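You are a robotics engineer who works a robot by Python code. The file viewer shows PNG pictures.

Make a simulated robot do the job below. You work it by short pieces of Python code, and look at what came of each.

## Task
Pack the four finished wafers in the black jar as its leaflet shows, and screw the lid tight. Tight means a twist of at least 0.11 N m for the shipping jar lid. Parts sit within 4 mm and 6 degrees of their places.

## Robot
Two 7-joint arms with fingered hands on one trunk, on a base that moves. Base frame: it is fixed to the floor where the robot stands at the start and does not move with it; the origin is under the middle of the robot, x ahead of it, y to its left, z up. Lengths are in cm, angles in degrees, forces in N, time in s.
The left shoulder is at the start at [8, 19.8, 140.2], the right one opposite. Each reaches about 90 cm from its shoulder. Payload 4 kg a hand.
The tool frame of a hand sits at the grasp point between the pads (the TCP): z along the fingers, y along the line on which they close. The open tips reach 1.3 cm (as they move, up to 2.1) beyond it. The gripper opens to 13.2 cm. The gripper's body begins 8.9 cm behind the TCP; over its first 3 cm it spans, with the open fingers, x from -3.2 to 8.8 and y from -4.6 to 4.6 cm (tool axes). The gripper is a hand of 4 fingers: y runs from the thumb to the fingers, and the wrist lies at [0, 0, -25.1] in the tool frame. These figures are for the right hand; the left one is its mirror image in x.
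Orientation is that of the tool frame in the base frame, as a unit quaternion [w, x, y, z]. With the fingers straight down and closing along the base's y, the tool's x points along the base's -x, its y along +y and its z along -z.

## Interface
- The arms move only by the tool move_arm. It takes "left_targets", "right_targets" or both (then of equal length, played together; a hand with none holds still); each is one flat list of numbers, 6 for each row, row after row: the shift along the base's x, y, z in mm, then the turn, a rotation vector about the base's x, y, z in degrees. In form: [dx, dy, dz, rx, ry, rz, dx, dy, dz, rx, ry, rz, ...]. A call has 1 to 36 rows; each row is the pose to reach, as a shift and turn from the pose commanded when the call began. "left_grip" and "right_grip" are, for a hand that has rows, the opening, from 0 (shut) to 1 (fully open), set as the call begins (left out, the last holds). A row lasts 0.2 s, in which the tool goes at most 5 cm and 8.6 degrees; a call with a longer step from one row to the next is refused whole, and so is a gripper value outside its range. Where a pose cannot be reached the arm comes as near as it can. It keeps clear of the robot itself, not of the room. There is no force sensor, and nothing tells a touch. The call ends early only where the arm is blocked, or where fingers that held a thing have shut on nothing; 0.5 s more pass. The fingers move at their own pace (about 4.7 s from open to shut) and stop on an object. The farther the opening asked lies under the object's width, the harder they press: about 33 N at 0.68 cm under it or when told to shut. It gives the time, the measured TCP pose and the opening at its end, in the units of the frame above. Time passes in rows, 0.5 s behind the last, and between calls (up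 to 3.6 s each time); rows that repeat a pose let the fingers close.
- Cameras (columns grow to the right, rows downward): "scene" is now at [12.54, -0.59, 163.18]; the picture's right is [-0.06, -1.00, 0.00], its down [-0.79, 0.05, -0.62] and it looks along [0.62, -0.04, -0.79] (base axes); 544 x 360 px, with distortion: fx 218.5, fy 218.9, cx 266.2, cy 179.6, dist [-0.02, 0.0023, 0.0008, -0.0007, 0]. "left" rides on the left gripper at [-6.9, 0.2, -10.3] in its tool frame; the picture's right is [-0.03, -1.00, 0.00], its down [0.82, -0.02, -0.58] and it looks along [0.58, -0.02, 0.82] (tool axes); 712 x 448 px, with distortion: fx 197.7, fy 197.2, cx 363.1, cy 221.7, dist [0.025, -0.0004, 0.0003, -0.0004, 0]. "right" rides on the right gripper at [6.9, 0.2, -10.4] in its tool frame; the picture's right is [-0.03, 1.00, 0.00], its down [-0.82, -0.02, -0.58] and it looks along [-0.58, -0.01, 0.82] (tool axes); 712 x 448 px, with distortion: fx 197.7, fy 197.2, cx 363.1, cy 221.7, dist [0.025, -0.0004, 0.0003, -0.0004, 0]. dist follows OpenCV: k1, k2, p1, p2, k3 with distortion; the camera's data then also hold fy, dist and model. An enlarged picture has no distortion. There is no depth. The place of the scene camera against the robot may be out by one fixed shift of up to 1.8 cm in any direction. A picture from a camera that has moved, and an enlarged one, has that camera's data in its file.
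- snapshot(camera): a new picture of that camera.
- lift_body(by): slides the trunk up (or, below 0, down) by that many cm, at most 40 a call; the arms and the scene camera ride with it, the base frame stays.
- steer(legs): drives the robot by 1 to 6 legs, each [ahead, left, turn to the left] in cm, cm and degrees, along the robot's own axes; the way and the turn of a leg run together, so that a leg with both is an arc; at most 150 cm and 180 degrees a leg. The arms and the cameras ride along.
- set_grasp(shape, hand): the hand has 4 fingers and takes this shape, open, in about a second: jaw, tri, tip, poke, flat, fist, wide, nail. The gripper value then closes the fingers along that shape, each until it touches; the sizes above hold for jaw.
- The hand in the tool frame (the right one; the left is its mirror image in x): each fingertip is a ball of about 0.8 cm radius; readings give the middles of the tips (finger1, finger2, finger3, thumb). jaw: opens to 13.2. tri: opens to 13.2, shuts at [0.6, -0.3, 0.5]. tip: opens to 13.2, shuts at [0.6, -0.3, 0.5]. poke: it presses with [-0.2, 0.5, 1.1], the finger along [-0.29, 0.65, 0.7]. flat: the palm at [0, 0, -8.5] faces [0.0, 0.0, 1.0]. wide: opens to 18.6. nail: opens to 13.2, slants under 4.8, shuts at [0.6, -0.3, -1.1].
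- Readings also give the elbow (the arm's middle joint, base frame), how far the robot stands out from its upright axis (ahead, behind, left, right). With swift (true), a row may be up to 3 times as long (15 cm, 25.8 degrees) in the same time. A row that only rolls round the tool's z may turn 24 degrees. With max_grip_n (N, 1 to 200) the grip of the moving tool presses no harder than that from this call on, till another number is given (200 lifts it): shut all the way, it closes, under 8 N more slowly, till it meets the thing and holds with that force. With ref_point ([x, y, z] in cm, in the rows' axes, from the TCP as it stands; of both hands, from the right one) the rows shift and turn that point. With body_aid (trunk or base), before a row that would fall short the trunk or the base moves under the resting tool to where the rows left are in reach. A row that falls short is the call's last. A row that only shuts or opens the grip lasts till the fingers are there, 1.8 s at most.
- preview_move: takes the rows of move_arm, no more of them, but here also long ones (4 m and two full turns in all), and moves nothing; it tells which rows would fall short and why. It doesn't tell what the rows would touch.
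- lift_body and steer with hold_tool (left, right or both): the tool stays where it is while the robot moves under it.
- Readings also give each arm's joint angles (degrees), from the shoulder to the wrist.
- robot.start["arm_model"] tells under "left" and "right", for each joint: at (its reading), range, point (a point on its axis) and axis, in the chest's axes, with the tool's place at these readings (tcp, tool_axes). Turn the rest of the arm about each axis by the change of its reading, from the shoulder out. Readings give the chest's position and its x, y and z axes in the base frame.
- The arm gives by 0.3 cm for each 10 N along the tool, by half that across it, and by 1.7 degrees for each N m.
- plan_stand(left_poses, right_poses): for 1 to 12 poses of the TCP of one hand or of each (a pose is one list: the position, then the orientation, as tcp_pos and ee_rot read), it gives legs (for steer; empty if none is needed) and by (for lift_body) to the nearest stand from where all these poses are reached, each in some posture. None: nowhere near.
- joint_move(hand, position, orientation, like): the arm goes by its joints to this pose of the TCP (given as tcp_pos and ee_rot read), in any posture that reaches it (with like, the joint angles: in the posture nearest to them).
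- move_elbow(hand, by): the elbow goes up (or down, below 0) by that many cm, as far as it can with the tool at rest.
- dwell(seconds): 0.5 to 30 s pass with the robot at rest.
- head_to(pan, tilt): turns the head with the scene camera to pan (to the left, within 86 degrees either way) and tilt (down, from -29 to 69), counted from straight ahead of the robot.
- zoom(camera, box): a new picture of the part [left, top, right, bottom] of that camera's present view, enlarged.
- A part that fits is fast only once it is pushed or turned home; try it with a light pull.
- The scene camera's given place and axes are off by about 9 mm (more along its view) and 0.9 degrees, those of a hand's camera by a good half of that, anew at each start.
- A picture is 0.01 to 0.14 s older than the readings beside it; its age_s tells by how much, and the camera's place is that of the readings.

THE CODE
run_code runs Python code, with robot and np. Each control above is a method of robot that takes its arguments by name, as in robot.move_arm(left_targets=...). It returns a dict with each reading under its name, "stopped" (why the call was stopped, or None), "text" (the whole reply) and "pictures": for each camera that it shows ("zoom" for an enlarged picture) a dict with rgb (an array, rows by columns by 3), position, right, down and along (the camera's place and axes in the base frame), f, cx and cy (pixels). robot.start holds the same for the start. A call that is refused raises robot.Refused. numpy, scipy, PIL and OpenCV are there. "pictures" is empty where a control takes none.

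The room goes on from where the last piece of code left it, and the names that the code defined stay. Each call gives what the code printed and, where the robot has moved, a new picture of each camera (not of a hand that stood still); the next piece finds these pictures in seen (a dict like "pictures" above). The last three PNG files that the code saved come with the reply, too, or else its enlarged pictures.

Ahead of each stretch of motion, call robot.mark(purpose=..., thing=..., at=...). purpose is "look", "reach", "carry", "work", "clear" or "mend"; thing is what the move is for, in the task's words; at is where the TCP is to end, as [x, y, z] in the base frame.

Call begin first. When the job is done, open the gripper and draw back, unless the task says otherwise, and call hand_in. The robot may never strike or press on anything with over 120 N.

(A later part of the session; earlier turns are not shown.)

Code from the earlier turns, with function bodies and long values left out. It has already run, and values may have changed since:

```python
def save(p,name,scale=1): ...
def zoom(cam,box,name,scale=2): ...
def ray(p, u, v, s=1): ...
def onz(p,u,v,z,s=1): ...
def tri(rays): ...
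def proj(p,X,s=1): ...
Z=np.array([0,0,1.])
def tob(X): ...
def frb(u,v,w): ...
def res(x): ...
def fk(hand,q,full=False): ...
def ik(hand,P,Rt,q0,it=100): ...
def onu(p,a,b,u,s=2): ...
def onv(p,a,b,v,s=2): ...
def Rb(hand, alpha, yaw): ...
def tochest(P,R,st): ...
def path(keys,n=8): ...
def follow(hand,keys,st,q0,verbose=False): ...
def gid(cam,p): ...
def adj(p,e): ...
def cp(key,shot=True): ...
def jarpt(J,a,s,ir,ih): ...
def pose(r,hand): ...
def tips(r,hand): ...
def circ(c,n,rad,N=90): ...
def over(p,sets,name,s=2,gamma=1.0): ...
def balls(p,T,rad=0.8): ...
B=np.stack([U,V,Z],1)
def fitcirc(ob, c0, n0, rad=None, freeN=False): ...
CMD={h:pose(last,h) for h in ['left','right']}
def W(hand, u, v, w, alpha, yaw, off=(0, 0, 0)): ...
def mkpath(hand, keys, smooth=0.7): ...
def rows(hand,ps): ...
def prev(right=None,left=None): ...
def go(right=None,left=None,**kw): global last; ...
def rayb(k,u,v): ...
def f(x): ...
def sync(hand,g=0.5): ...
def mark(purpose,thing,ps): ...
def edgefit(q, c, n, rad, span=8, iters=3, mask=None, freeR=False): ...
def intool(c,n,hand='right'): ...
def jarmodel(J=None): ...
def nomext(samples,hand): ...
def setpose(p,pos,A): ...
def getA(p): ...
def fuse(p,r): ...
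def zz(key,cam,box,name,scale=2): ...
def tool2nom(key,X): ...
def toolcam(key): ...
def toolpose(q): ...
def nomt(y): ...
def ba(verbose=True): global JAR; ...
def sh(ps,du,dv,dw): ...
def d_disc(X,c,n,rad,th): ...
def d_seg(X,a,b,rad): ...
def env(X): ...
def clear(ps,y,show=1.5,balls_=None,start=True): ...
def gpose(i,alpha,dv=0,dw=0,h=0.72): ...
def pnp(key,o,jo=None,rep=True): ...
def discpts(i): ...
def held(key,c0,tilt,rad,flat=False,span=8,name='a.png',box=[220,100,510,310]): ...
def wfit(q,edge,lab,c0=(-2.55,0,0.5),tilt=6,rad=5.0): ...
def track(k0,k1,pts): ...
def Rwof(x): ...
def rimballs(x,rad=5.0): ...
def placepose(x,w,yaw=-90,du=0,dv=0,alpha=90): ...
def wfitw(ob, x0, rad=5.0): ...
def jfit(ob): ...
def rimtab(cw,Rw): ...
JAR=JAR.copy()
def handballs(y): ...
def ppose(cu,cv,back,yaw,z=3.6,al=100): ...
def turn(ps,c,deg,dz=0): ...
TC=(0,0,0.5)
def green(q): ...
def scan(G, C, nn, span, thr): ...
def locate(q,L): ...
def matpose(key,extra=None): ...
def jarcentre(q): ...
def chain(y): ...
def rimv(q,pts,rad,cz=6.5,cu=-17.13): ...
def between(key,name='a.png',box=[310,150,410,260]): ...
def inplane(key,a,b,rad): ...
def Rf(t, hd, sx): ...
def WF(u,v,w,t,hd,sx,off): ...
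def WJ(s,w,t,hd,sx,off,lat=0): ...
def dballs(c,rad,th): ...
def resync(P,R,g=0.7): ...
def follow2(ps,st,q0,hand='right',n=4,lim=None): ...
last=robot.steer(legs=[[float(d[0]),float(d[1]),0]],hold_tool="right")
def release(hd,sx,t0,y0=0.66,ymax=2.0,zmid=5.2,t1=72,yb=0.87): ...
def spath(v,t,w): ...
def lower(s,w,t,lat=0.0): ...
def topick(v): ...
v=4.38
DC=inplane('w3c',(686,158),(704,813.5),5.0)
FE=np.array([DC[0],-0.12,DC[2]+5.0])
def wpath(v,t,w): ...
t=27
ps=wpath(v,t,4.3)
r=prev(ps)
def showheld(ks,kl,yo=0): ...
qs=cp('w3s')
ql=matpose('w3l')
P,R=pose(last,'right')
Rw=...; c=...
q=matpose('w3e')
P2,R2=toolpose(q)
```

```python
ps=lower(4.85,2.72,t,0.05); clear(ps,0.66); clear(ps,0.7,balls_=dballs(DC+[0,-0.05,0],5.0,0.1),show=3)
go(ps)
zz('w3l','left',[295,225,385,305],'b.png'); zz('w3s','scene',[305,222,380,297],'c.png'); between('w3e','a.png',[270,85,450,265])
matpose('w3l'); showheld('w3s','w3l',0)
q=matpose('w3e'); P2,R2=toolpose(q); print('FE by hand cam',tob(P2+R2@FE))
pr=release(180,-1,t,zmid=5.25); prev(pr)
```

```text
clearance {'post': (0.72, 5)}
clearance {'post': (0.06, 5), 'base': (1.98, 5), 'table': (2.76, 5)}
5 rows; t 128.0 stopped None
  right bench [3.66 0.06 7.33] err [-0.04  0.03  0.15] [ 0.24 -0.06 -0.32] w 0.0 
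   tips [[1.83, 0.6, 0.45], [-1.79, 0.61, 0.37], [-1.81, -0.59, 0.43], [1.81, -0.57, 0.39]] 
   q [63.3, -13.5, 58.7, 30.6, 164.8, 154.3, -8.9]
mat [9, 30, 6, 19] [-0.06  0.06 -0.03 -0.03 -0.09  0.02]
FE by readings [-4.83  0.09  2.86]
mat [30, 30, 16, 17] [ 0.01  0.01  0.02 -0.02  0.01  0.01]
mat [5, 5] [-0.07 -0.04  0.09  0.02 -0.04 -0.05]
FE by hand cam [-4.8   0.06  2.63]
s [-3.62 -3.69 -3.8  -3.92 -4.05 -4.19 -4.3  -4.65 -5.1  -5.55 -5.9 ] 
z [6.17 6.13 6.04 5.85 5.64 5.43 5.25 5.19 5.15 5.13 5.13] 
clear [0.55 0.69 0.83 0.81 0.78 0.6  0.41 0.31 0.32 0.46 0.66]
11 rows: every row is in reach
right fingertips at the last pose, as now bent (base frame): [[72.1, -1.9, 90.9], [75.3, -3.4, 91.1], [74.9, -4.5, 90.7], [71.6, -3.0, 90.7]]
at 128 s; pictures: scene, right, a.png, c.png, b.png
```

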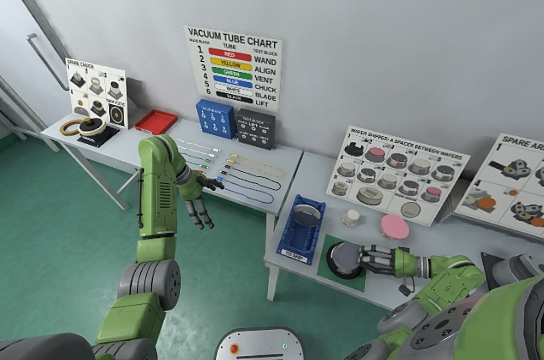

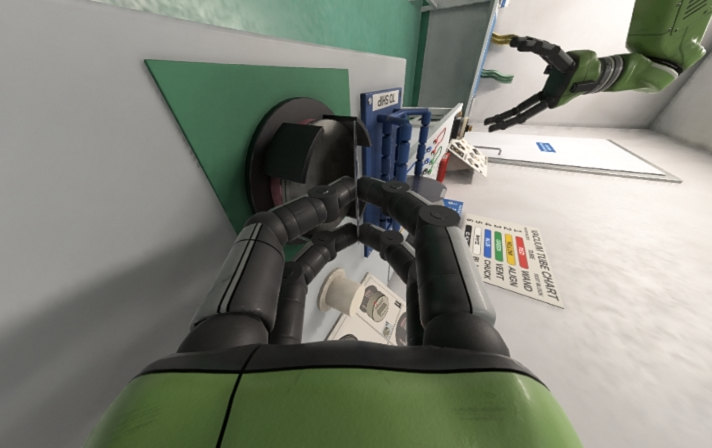

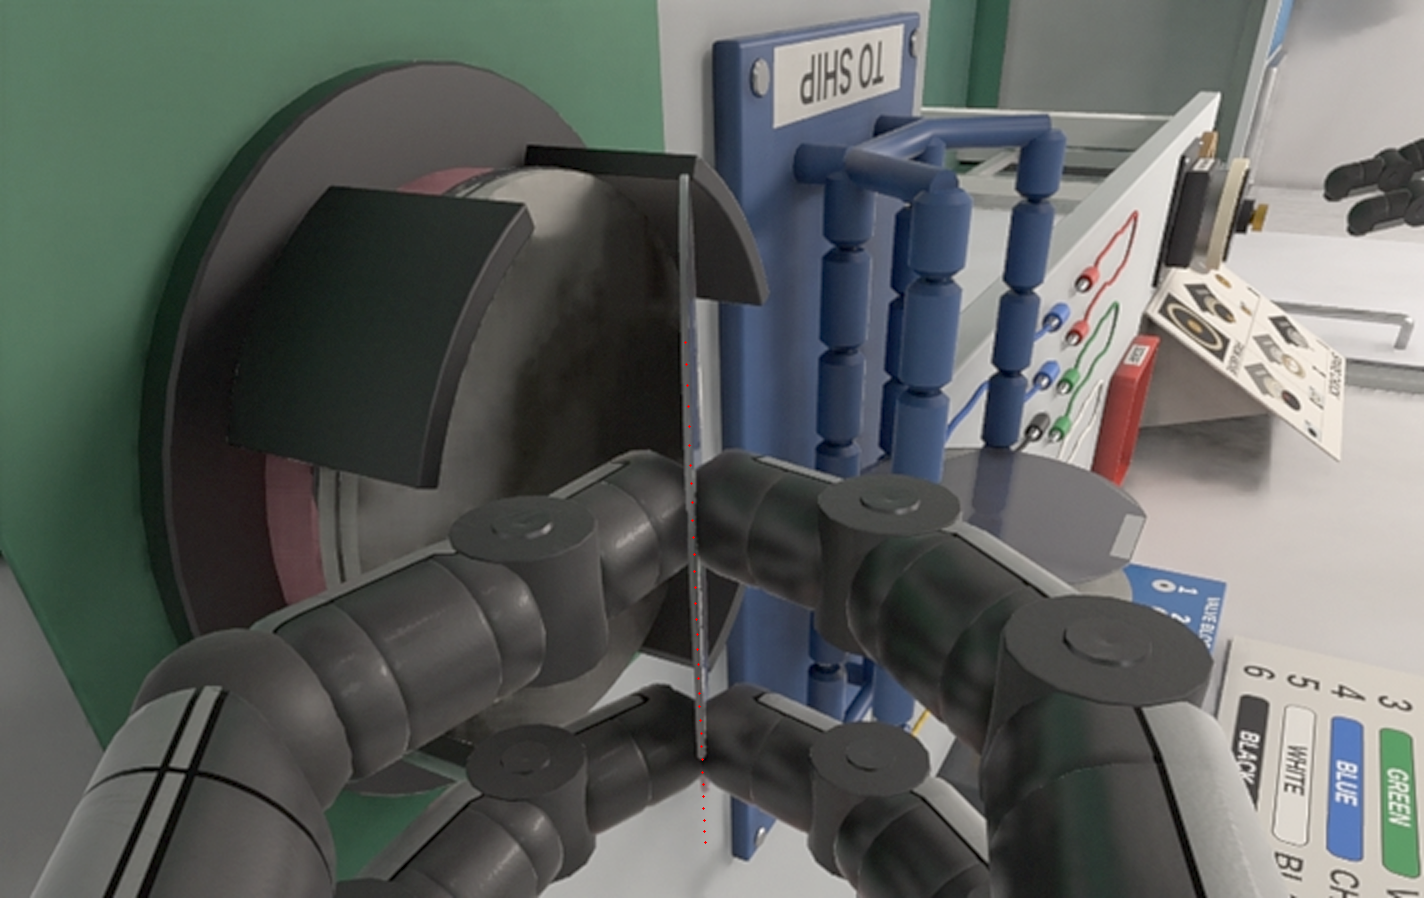

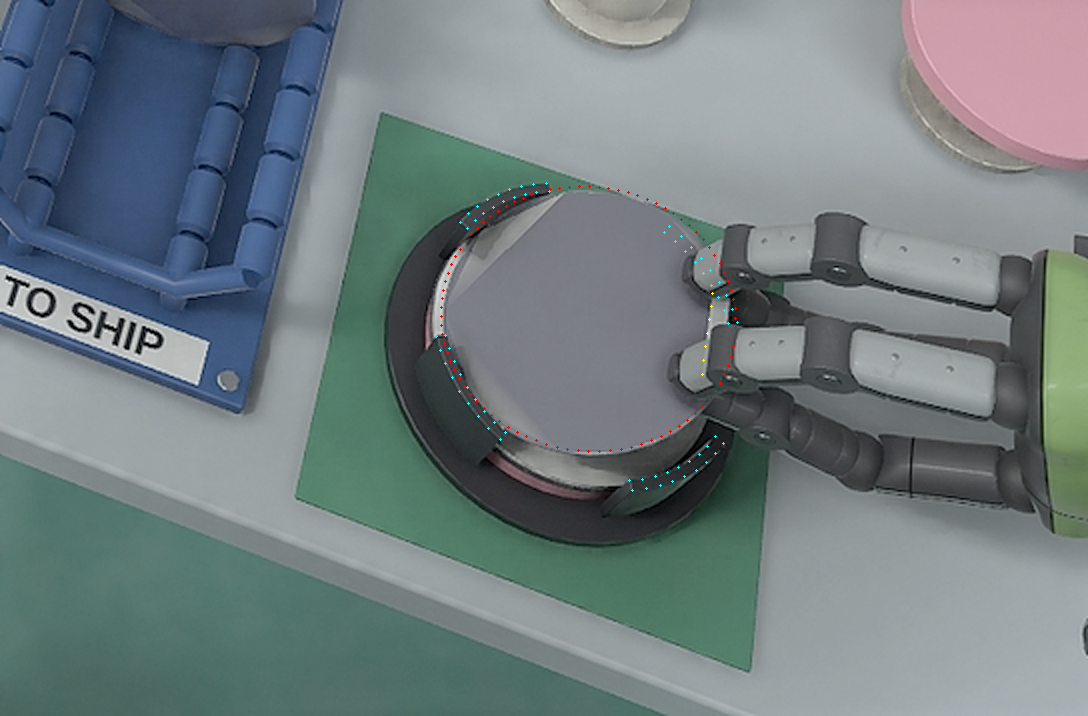

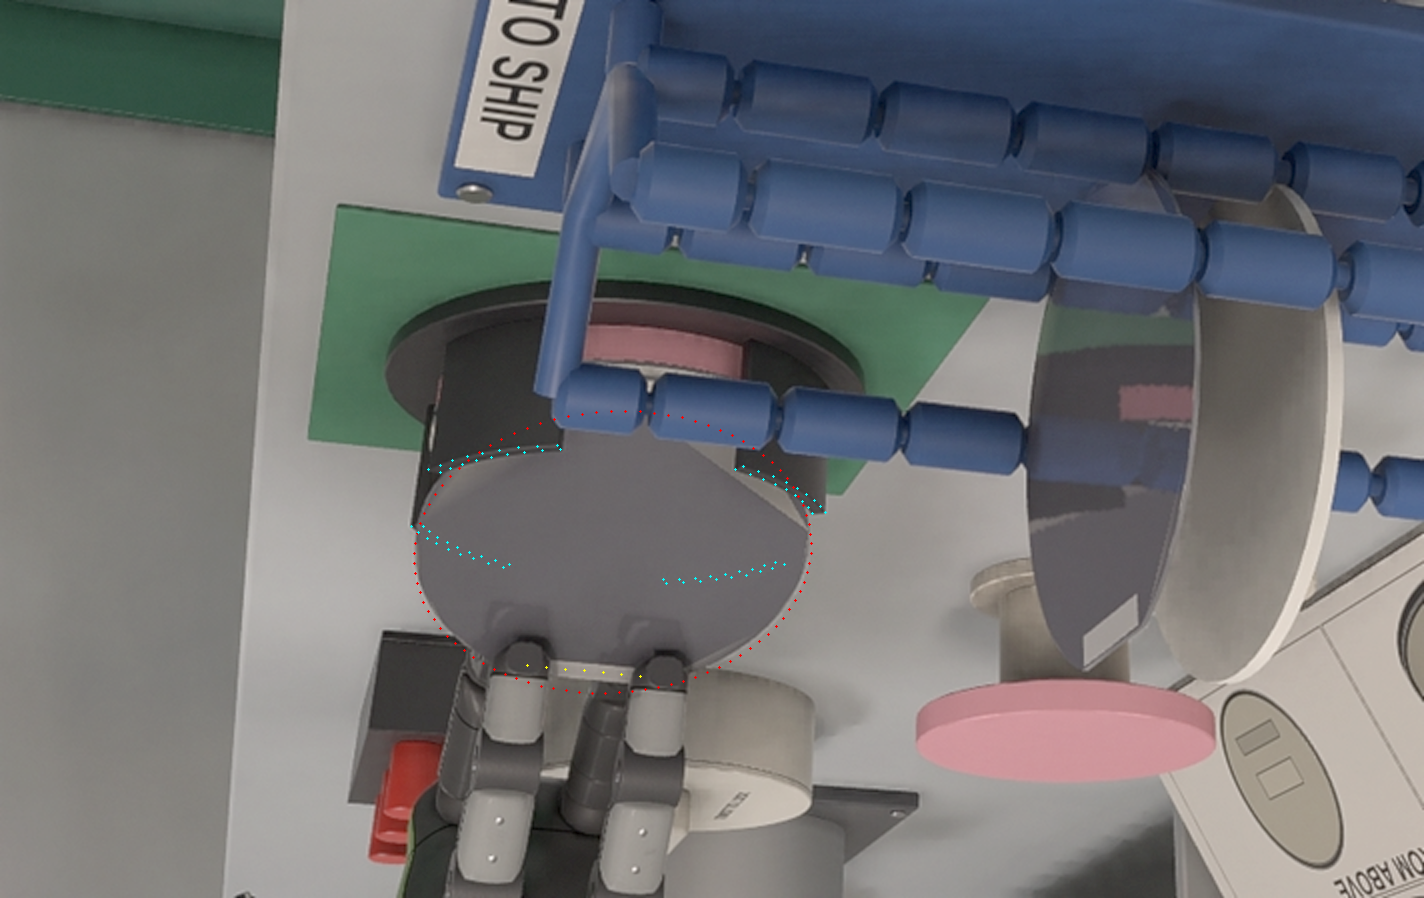

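```python
pr=[sh(p_,du,0,0) for p_,du in zip(pr,[-0.15,-0.12,-0.08,-0.04]+[0]*7)]
mark("clear","wafer",pr); go(pr,right_grip=2.4/13.2)
def after(k,z):
    global q,qs
    zz(k+'r','right',[300,85,475,260],'a.png'); zz(k+'s','scene',[305,222,380,297],'c.png')
    q=matpose(k+'r'); jarcentre(q); qs=matpose(k+'s'); jarcentre(qs)
    C=circ(frb(JAR[0],JAR[1],z),Z,5.0); over(q,[C,jarmodel()],'a.png',gamma=0.7); over(qs,[C,jarmodel()],'c.png',gamma=0.7)
after('w3',2.6)
```

```text
11 rows; t 130.7 stopped None
  right bench [4.24 0.06 6.3 ] err [0.03 0.04 0.08] [0.15 0.15 0.07] w 2.52 
   tips [[1.78, 1.92, 0.52], [-1.74, 2.03, 0.56], [-1.81, -1.92, 0.5], [1.84, -2.04, 0.5]] 
   q [43.6, -36.6, 67.4, 67.6, 150.6, 130.5, 26.6]
mat [18, 16, 8] [ 0.01 -0.07  0.03  0.02  0.02  0.  ]
jar centre [-0.03  0.05  6.42] 39 0.44
mat [30, 30, 20, 24] [ 0.01  0.01  0.02 -0.02  0.01  0.  ]
jar centre [ 0.06 -0.01  6.36] 73 0.23
at 131 s; pictures: scene, right, a.png, c.png
```

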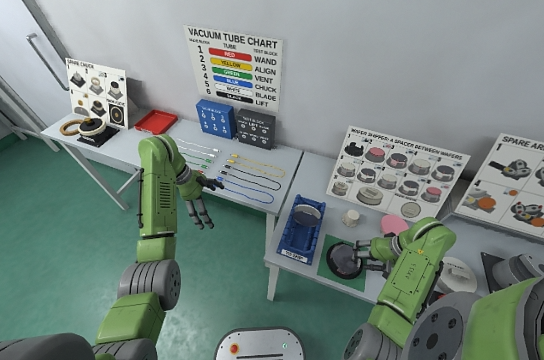

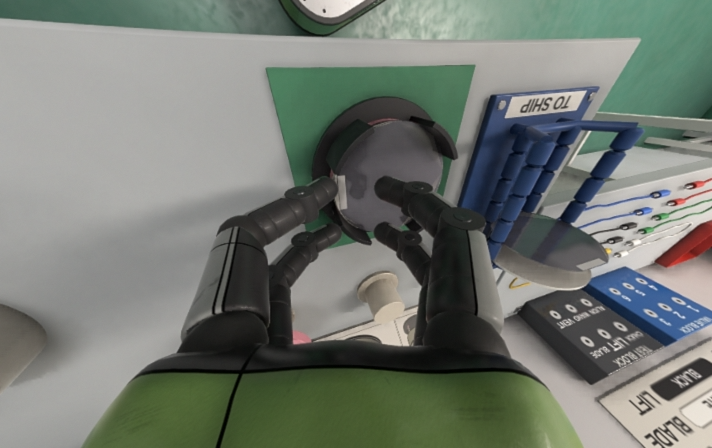

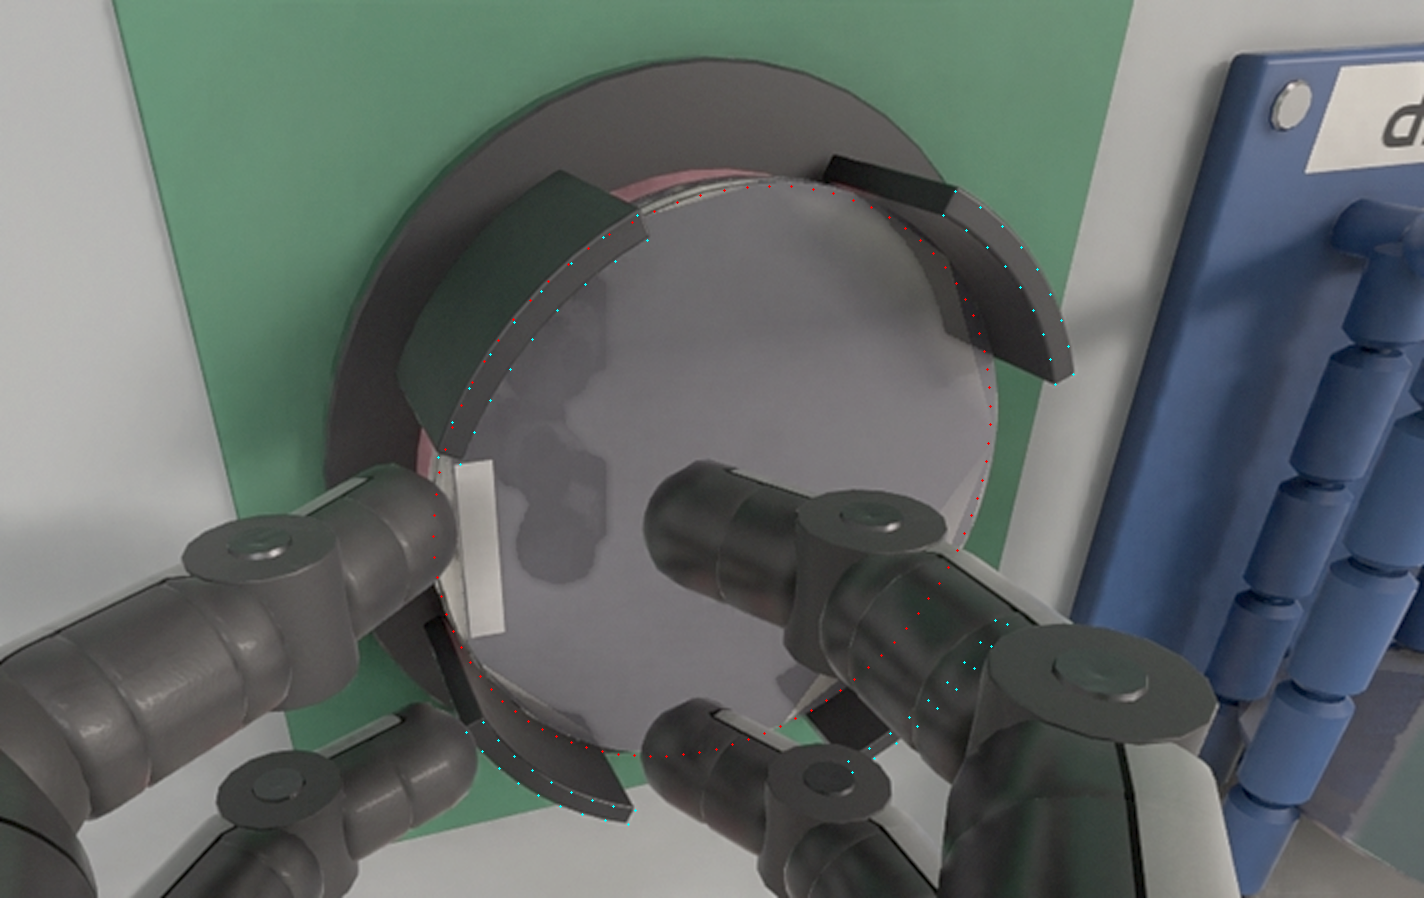

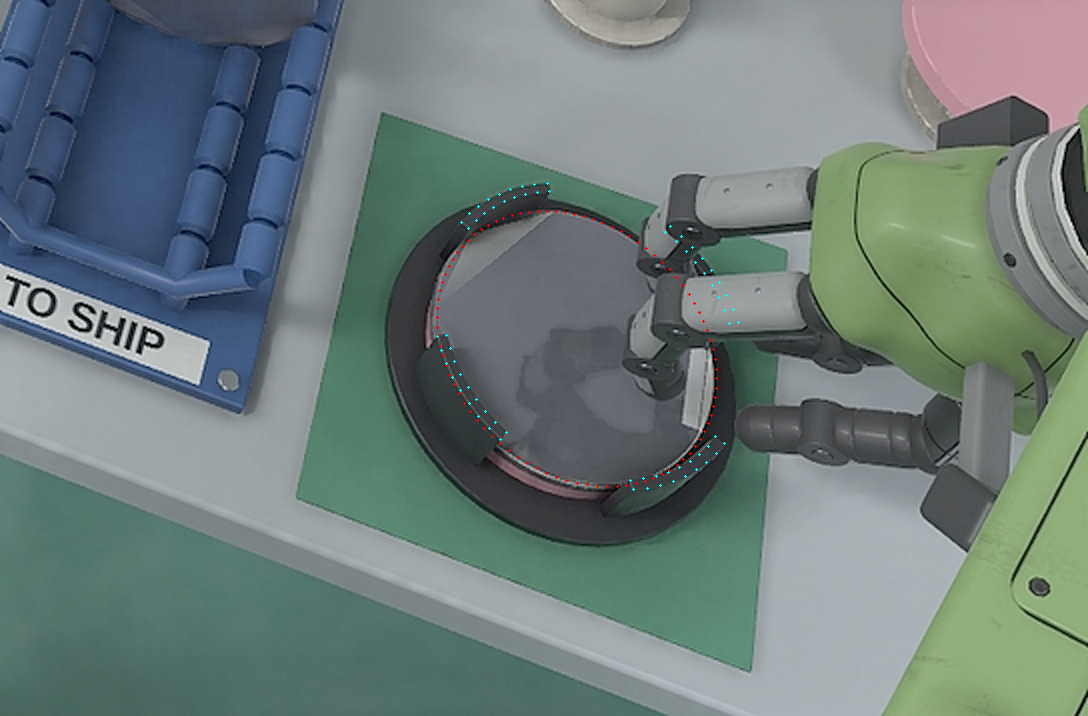

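```python
c,Rw=wfitw([(q,[(700,196),(780,182),(997,400),(988,480),(600,747),(540,724),(775,727)],[(504,632),(493,461)])],[0.1,0,2.6,0,0,0])
assert abs(c[2]-2.6)<0.15
JAR[:2]=[0.03,0.0]
v=10.14
ps=topick(v); clear(ps,1.3); r=prev(ps); assert 'every row' in r['text']
mark("reach","spacer",[WF(-17.1,v,10.72,90,90,1,TC)]); go(ps,right_grip=0.78/13.2)
between('s3a','a.png',[290,105,430,245])
```

```text
disc [-0.06 -0.05  2.66 -0.68 -0.45 -1.14] rms 0.7
clearance {'disc4': (0.99, 17), 'disc5': (0.76, 17), 'post': (0.61, 1)}
17 rows: every row is in reach
right fingertips at the last pose, as now bent (base frame): [[88.7, 11.3, 97.3], [90.1, 14.6, 97.3], [93.7, 13.0, 97.3], [92.3, 9.7, 97.3]]
17 rows; t 134.6 stopped None
  right bench [-17.22  10.14  12.76] err [-0.12  0.   -0.04] [-0.19  0.13  0.24] w 0.76 
   tips [[1.75, 1.28, 0.5], [-1.8, 1.15, 0.51], [-1.82, -1.26, 0.43], [1.86, -1.23, 0.58]] 
   q [-0.4, -8.9, 73.2, 38.9, 133.4, 129.7, -22.9]
at 135 s; pictures: scene, right, a.png
```

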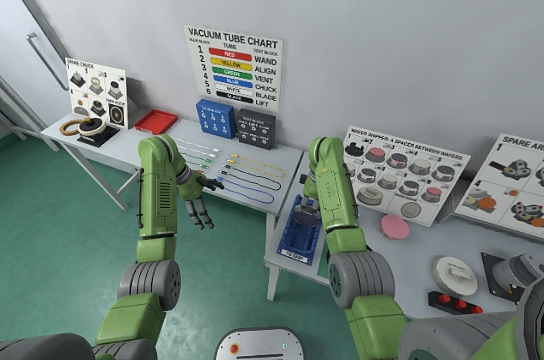

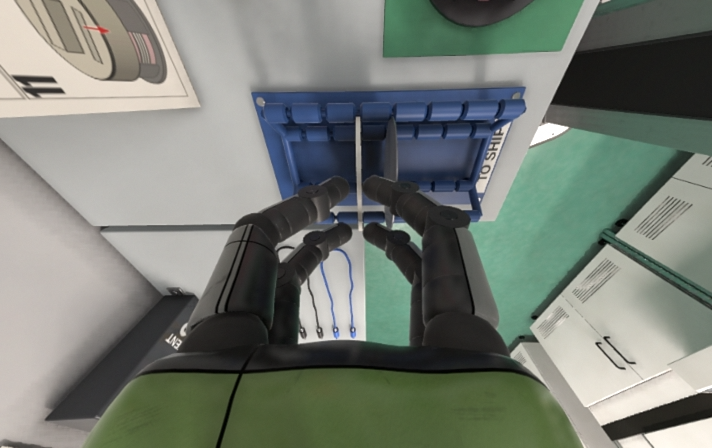

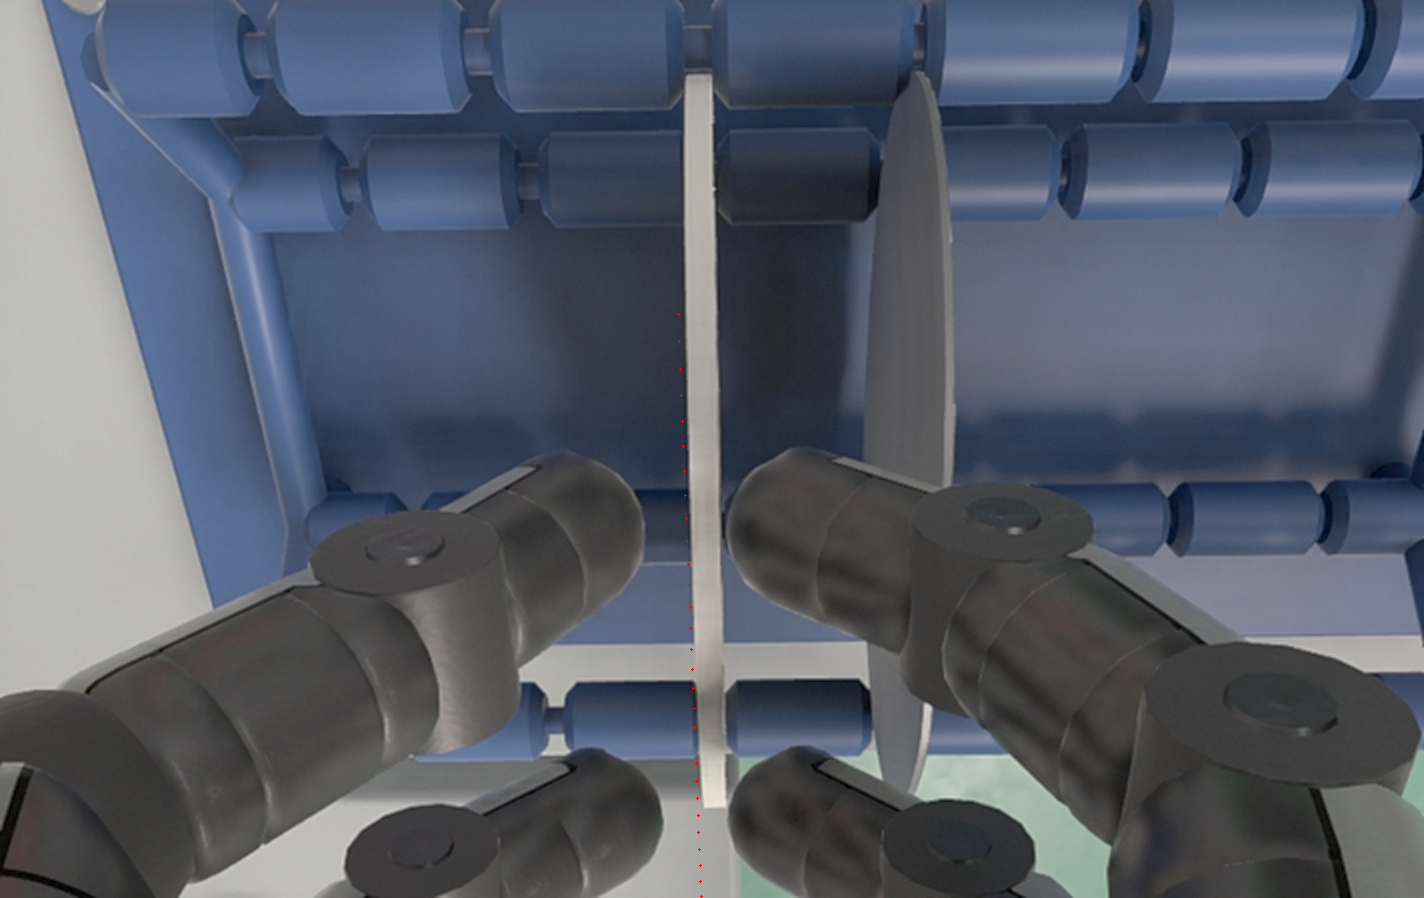

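```python
c=inplane('s3a',(698,74),(715,807),5.0); P,R=pose(last,'right'); print('centre bench',tob(P+R@c))
v=10.03; u0=-17.03
g=WF(u0,v,10.72,90,90,1,TC)
ps=[WF(u0,v,12.0,90,90,1,TC),WF(u0,v,11.4,90,90,1,TC),WF(u0,v,10.95,90,90,1,TC),g]
go(ps)
go([g]*3,right_grip=0,max_grip_n=10)
mark("carry","spacer",[WJ(4.8,2.7,27,180,-1,FE)])
go([WF(u0,v,z,90,90,1,TC) for z in (11.2,12.0,12.85)])
between('s3c','a.png',[280,90,440,260])
```

```text
centre in tool x,z [0.12 6.39] tangent points [ 5.08  0.05  7.03 -3.83  0.11  3.32]
centre bench [-17.12  10.12   6.37]
4 rows; t 135.6 stopped None
  right bench [-17.08  10.08  11.3 ] err [-0.05  0.05  0.08] [-0.16 -0.03  0.24] w 0.76 
   tips [[1.75, 1.28, 0.5], [-1.8, 1.15, 0.51], [-1.82, -1.26, 0.43], [1.86, -1.23, 0.58]] 
   q [-0.2, -9.0, 70.7, 39.9, 135.0, 127.1, -21.4]
3 rows; t 136.9 stopped None
  right bench [-17.11  10.05  11.25] err [-0.08  0.02  0.03] [-0.19  0.13  0.24] w 0.08 
   tips [[1.75, 0.74, 0.41], [-1.76, 0.69, 0.49], [-1.75, -0.71, 0.47], [1.83, -0.73, 0.4]] 
   q [-0.3, -9.1, 70.7, 40.0, 135.1, 127.0, -21.3]
3 rows; t 138.0 stopped None
  right bench [-17.11  10.03  13.23] err [-0.08 -0.   -0.12] [-0.19  0.13  0.24] w 0.08 
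   tips [[1.85, 0.73, 0.5], [-1.76, 0.69, 0.49], [-1.75, -0.71, 0.47], [1.83, -0.73, 0.4]] 
   q [-0.2, -9.6, 74.1, 39.4, 132.7, 130.7, -23.8]
at 138 s; pictures: scene, right, a.png
```

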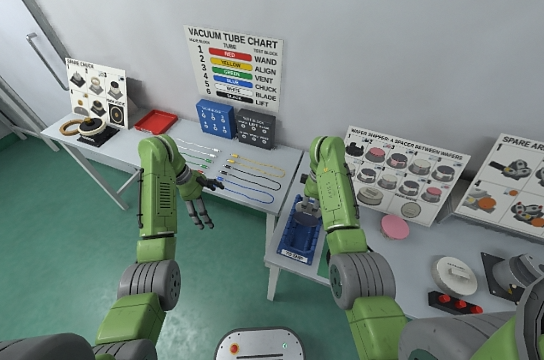

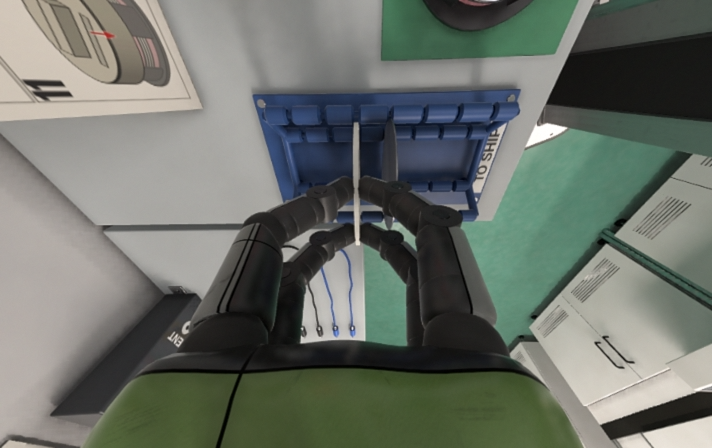

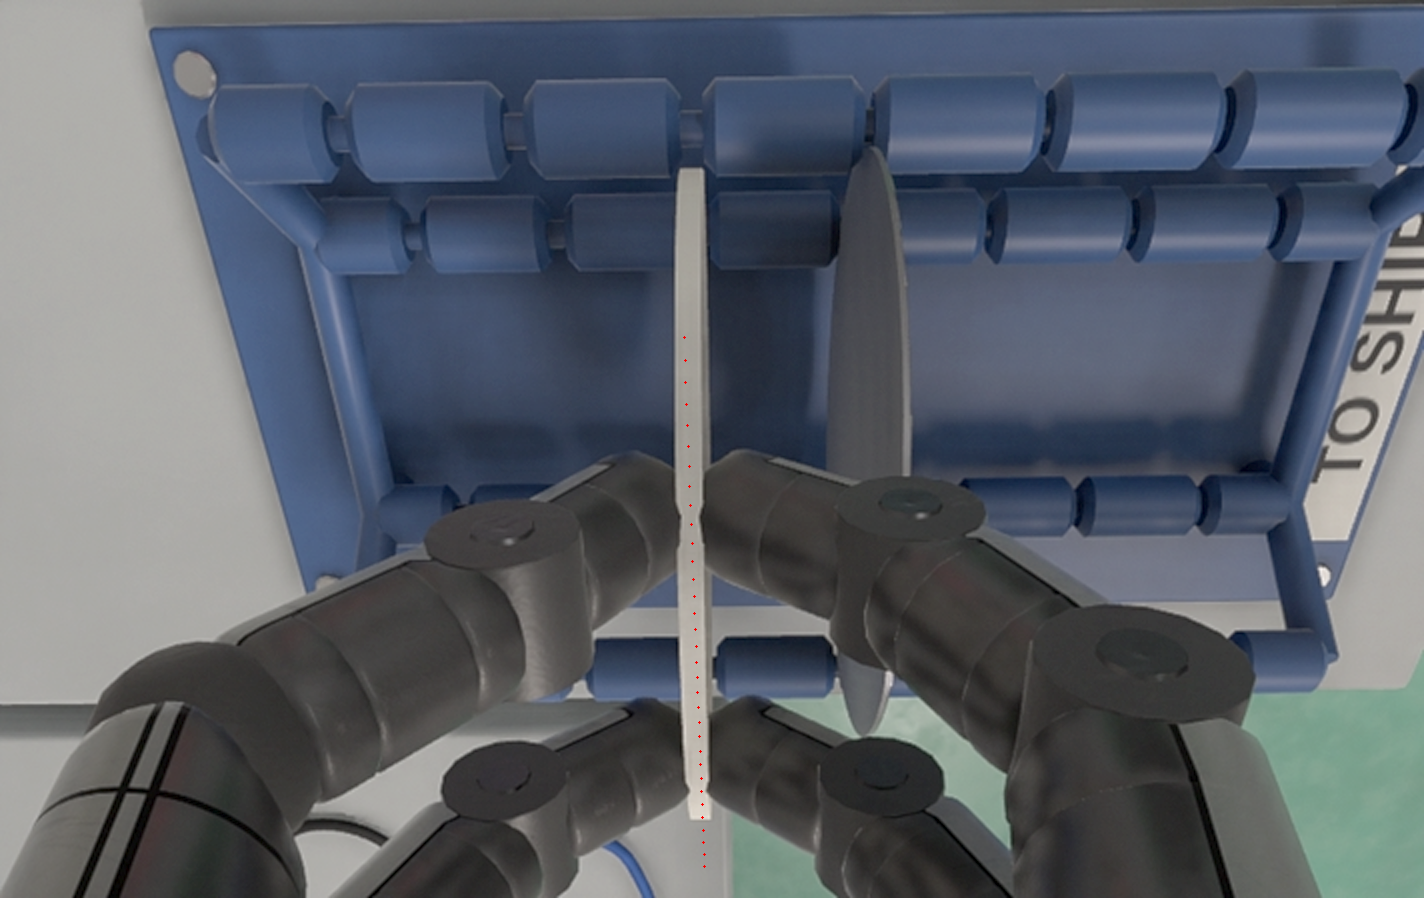

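```python
DC=inplane('s3c',(690,168),(700,819),5.0)
INRACK=[4]; FE=np.array([DC[0],-0.1,DC[2]+5.0]); t=27
ps=spath(v,t,4.3); clear(ps,0.7); clear(ps,0.7,balls_=dballs(DC,5.0,0.3),show=3); r=prev(ps); assert 'every row' in r['text']
go(ps)
between('s3e','a.png',[270,85,450,265]); zz('s3l','left',[295,225,385,305],'b.png'); zz('s3s','scene',[305,222,380,297],'c.png')
matpose('s3l'); showheld('s3s','s3l',0.15)
q=matpose('s3e'); P2,R2=toolpose(q); print('FE by hand cam',tob(P2+R2@FE),'cmd', tob(CMD['right'][0]+CMD['right'][1]@FE))
```

```text
centre in tool x,z [-0.01  4.62] tangent points [ 4.93 -0.05  5.36 -3.73 -0.08  1.27]
clearance {}
clearance {'disc4': (2.27, 6), 'rail': (0.44, 1), 'post': (0.62, 24)}
24 rows: every row is in reach
right fingertips at the last pose, as now bent (base frame): [[72.2, -1.6, 94.2], [75.4, -3.0, 94.2], [75.2, -3.6, 92.9], [71.9, -2.2, 93.0]]
24 rows; t 143.1 stopped None
  right bench [ 3.76 -0.04  8.78] err [-0.09  0.01  0.03] [ 0.36 -0.03 -0.13] w 0.08 
   tips [[1.85, 0.73, 0.5], [-1.76, 0.69, 0.49], [-1.75, -0.71, 0.47], [1.83, -0.73, 0.4]] 
   q [63.5, -15.1, 62.8, 28.8, 163.2, 156.4, -10.3]
mat [9, 30, 6, 19] [-0.03  0.13  0.02 -0.03 -0.03 -0.02]
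FE by readings [-4.76  0.11  4.32]
mat [30, 30, 16, 13] [ 0.01  0.01  0.01 -0.02  0.01  0.01]
mat [6, 4, 8] [-0.02 -0.05  0.04  0.02 -0.01 -0.02]
FE by hand cam [-4.72  0.15  4.22] cmd [-4.67  0.05  4.3 ]
at 143 s; pictures: scene, right, a.png, c.png, b.png
```

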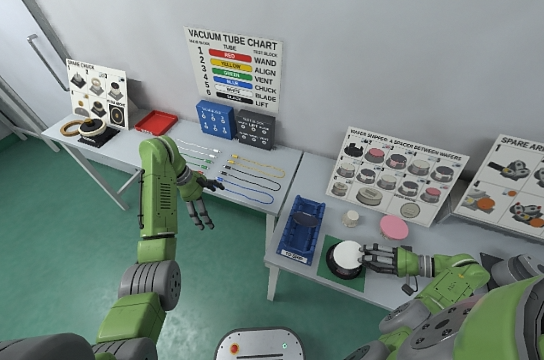

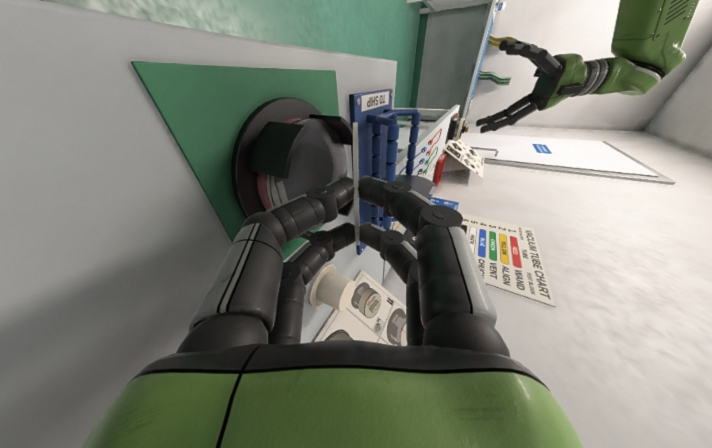

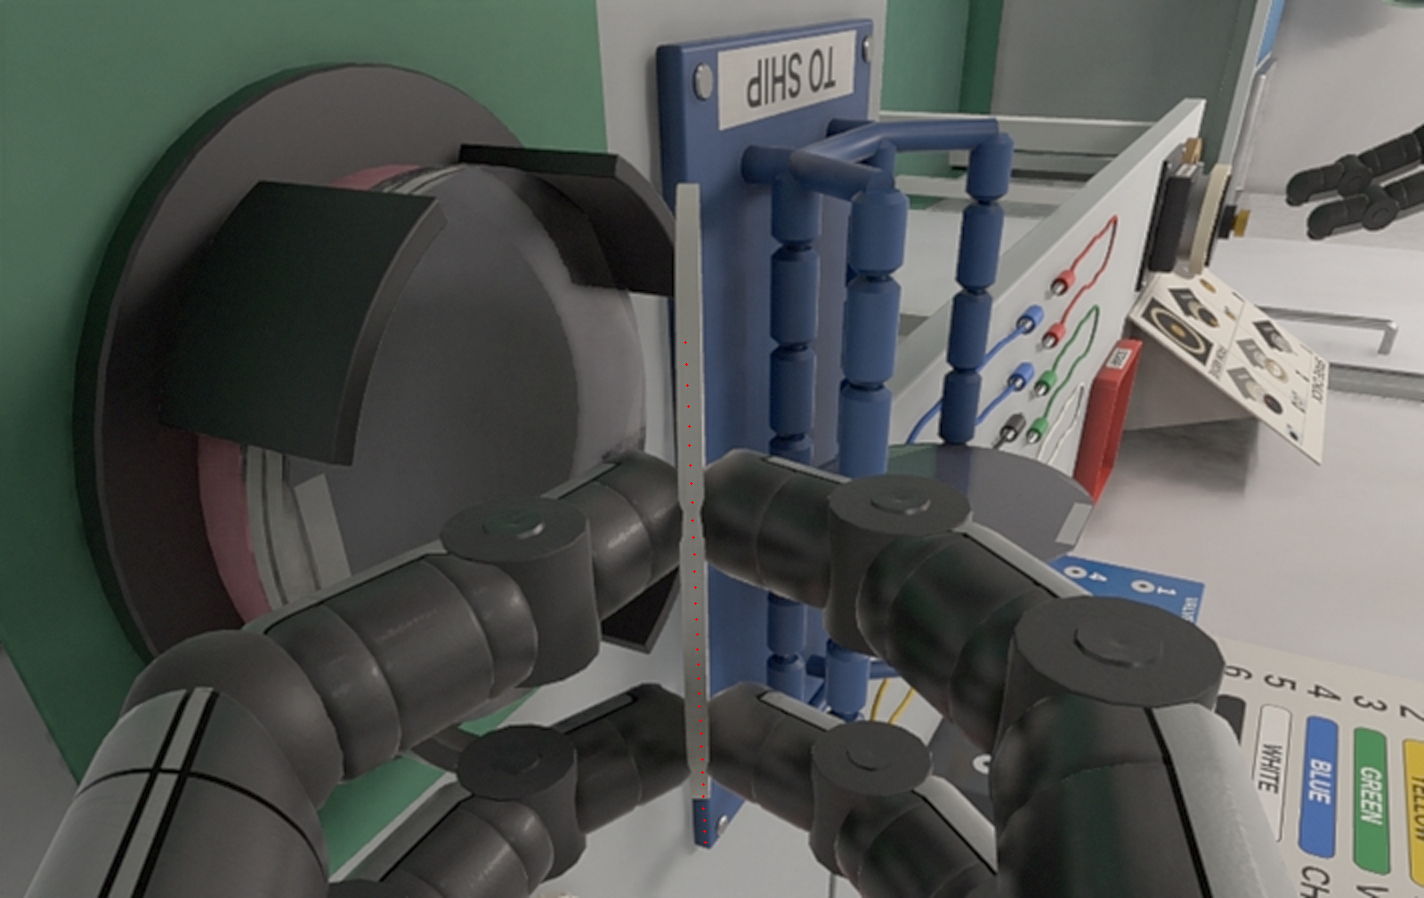

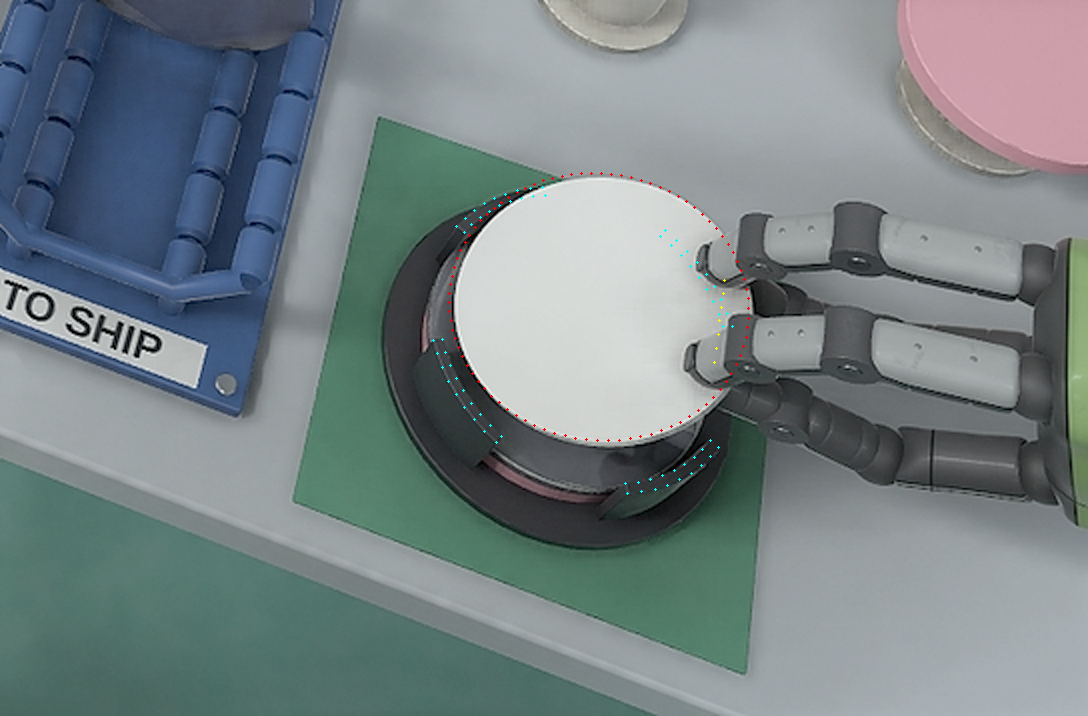

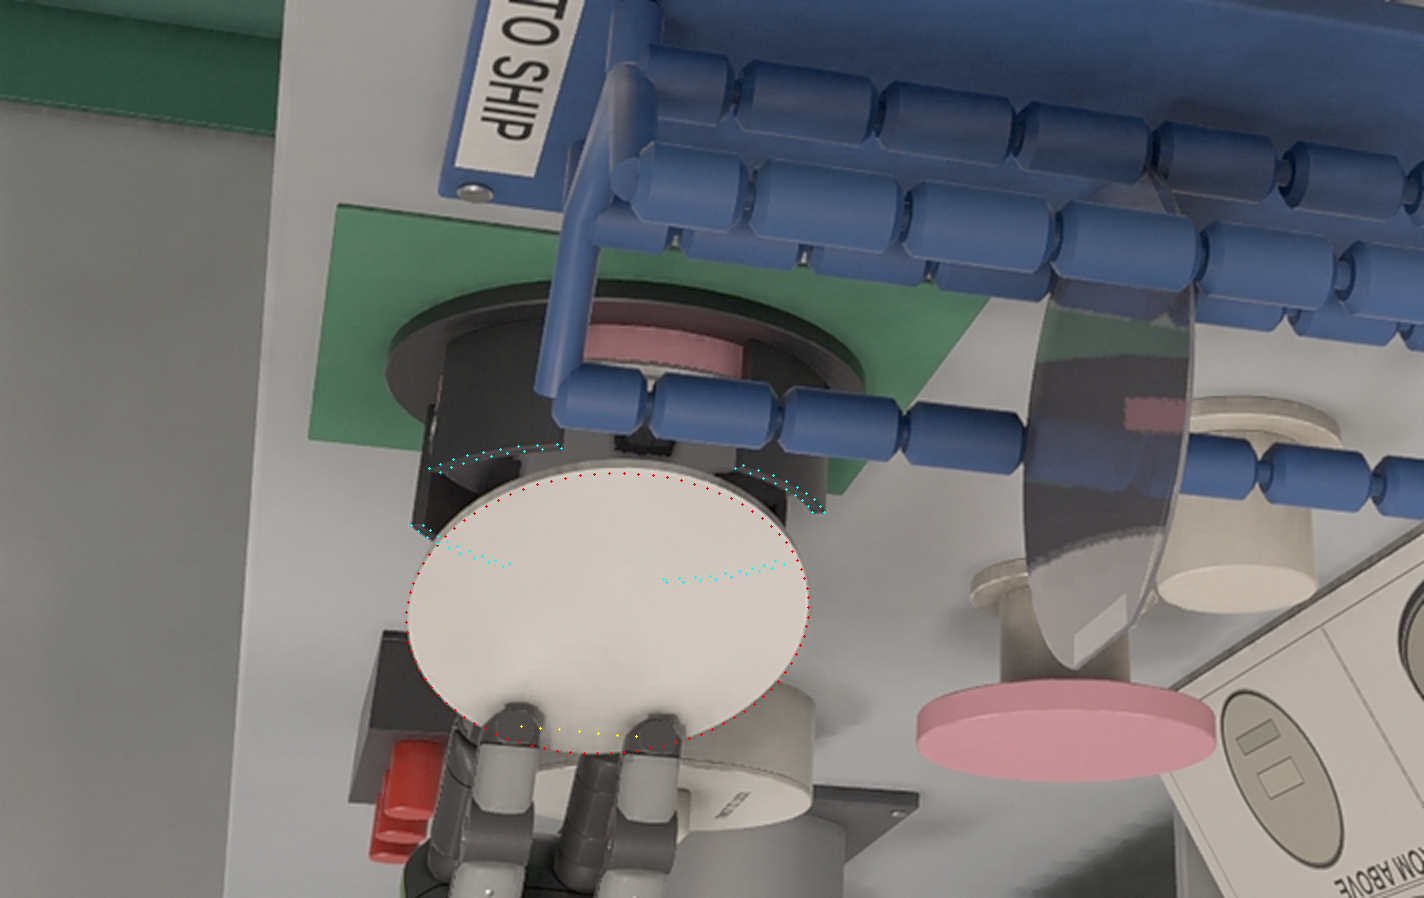

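```python
ps=lower(4.84,2.82,t,0.06); clear(ps,0.7)
go(ps)
zz('s3l','left',[295,225,385,305],'b.png'); zz('s3s','scene',[305,222,380,297],'c.png'); between('s3e','a.png',[270,85,450,265])
matpose('s3l'); showheld('s3s','s3l',0.05)
q=matpose('s3e'); P2,R2=toolpose(q); print('FE by hand cam',tob(P2+R2@FE))
pr=release(180,-1,t,y0=0.72,yb=0.97,zmid=5.25); prev(pr)
```

```text
clearance {'post': (0.79, 5)}
5 rows; t 144.3 stopped None
  right bench [ 3.59 -0.23  7.39] err [-0.12 -0.12  0.12] [ 0.19  0.03 -0.16] w 0.08 
   tips [[1.85, 0.73, 0.5], [-1.76, 0.69, 0.49], [-1.75, -0.71, 0.47], [1.83, -0.73, 0.4]] 
   q [63.3, -13.7, 58.2, 31.8, 163.8, 155.7, -9.8]
mat [9, 30, 6, 19] [-0.02  0.14  0.02 -0.03 -0.01 -0.01]
FE by readings [-4.93 -0.1   2.94]
mat [30, 30, 16, 17] [ 0.01  0.01  0.02 -0.02  0.01  0.01]
mat [5, 5] [-0.09 -0.02  0.03  0.01 -0.04 -0.04]
FE by hand cam [-4.9  -0.    2.74]
s [-3.7  -3.76 -3.86 -3.97 -4.08 -4.2  -4.3  -4.65 -5.1  -5.55 -5.9 ] 
z [6.17 6.13 6.04 5.85 5.64 5.43 5.25 5.19 5.15 5.13 5.13] 
clear [0.58 0.72 0.85 0.81 0.78 0.6  0.4  0.3  0.32 0.45 0.66]
11 rows: every row is in reach
right fingertips at the last pose, as now bent (base frame): [[72.0, -1.8, 91.0], [75.3, -3.2, 91.0], [74.7, -4.5, 90.6], [71.4, -3.0, 90.6]]
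at 144 s; pictures: scene, right, a.png, c.png, b.png
```

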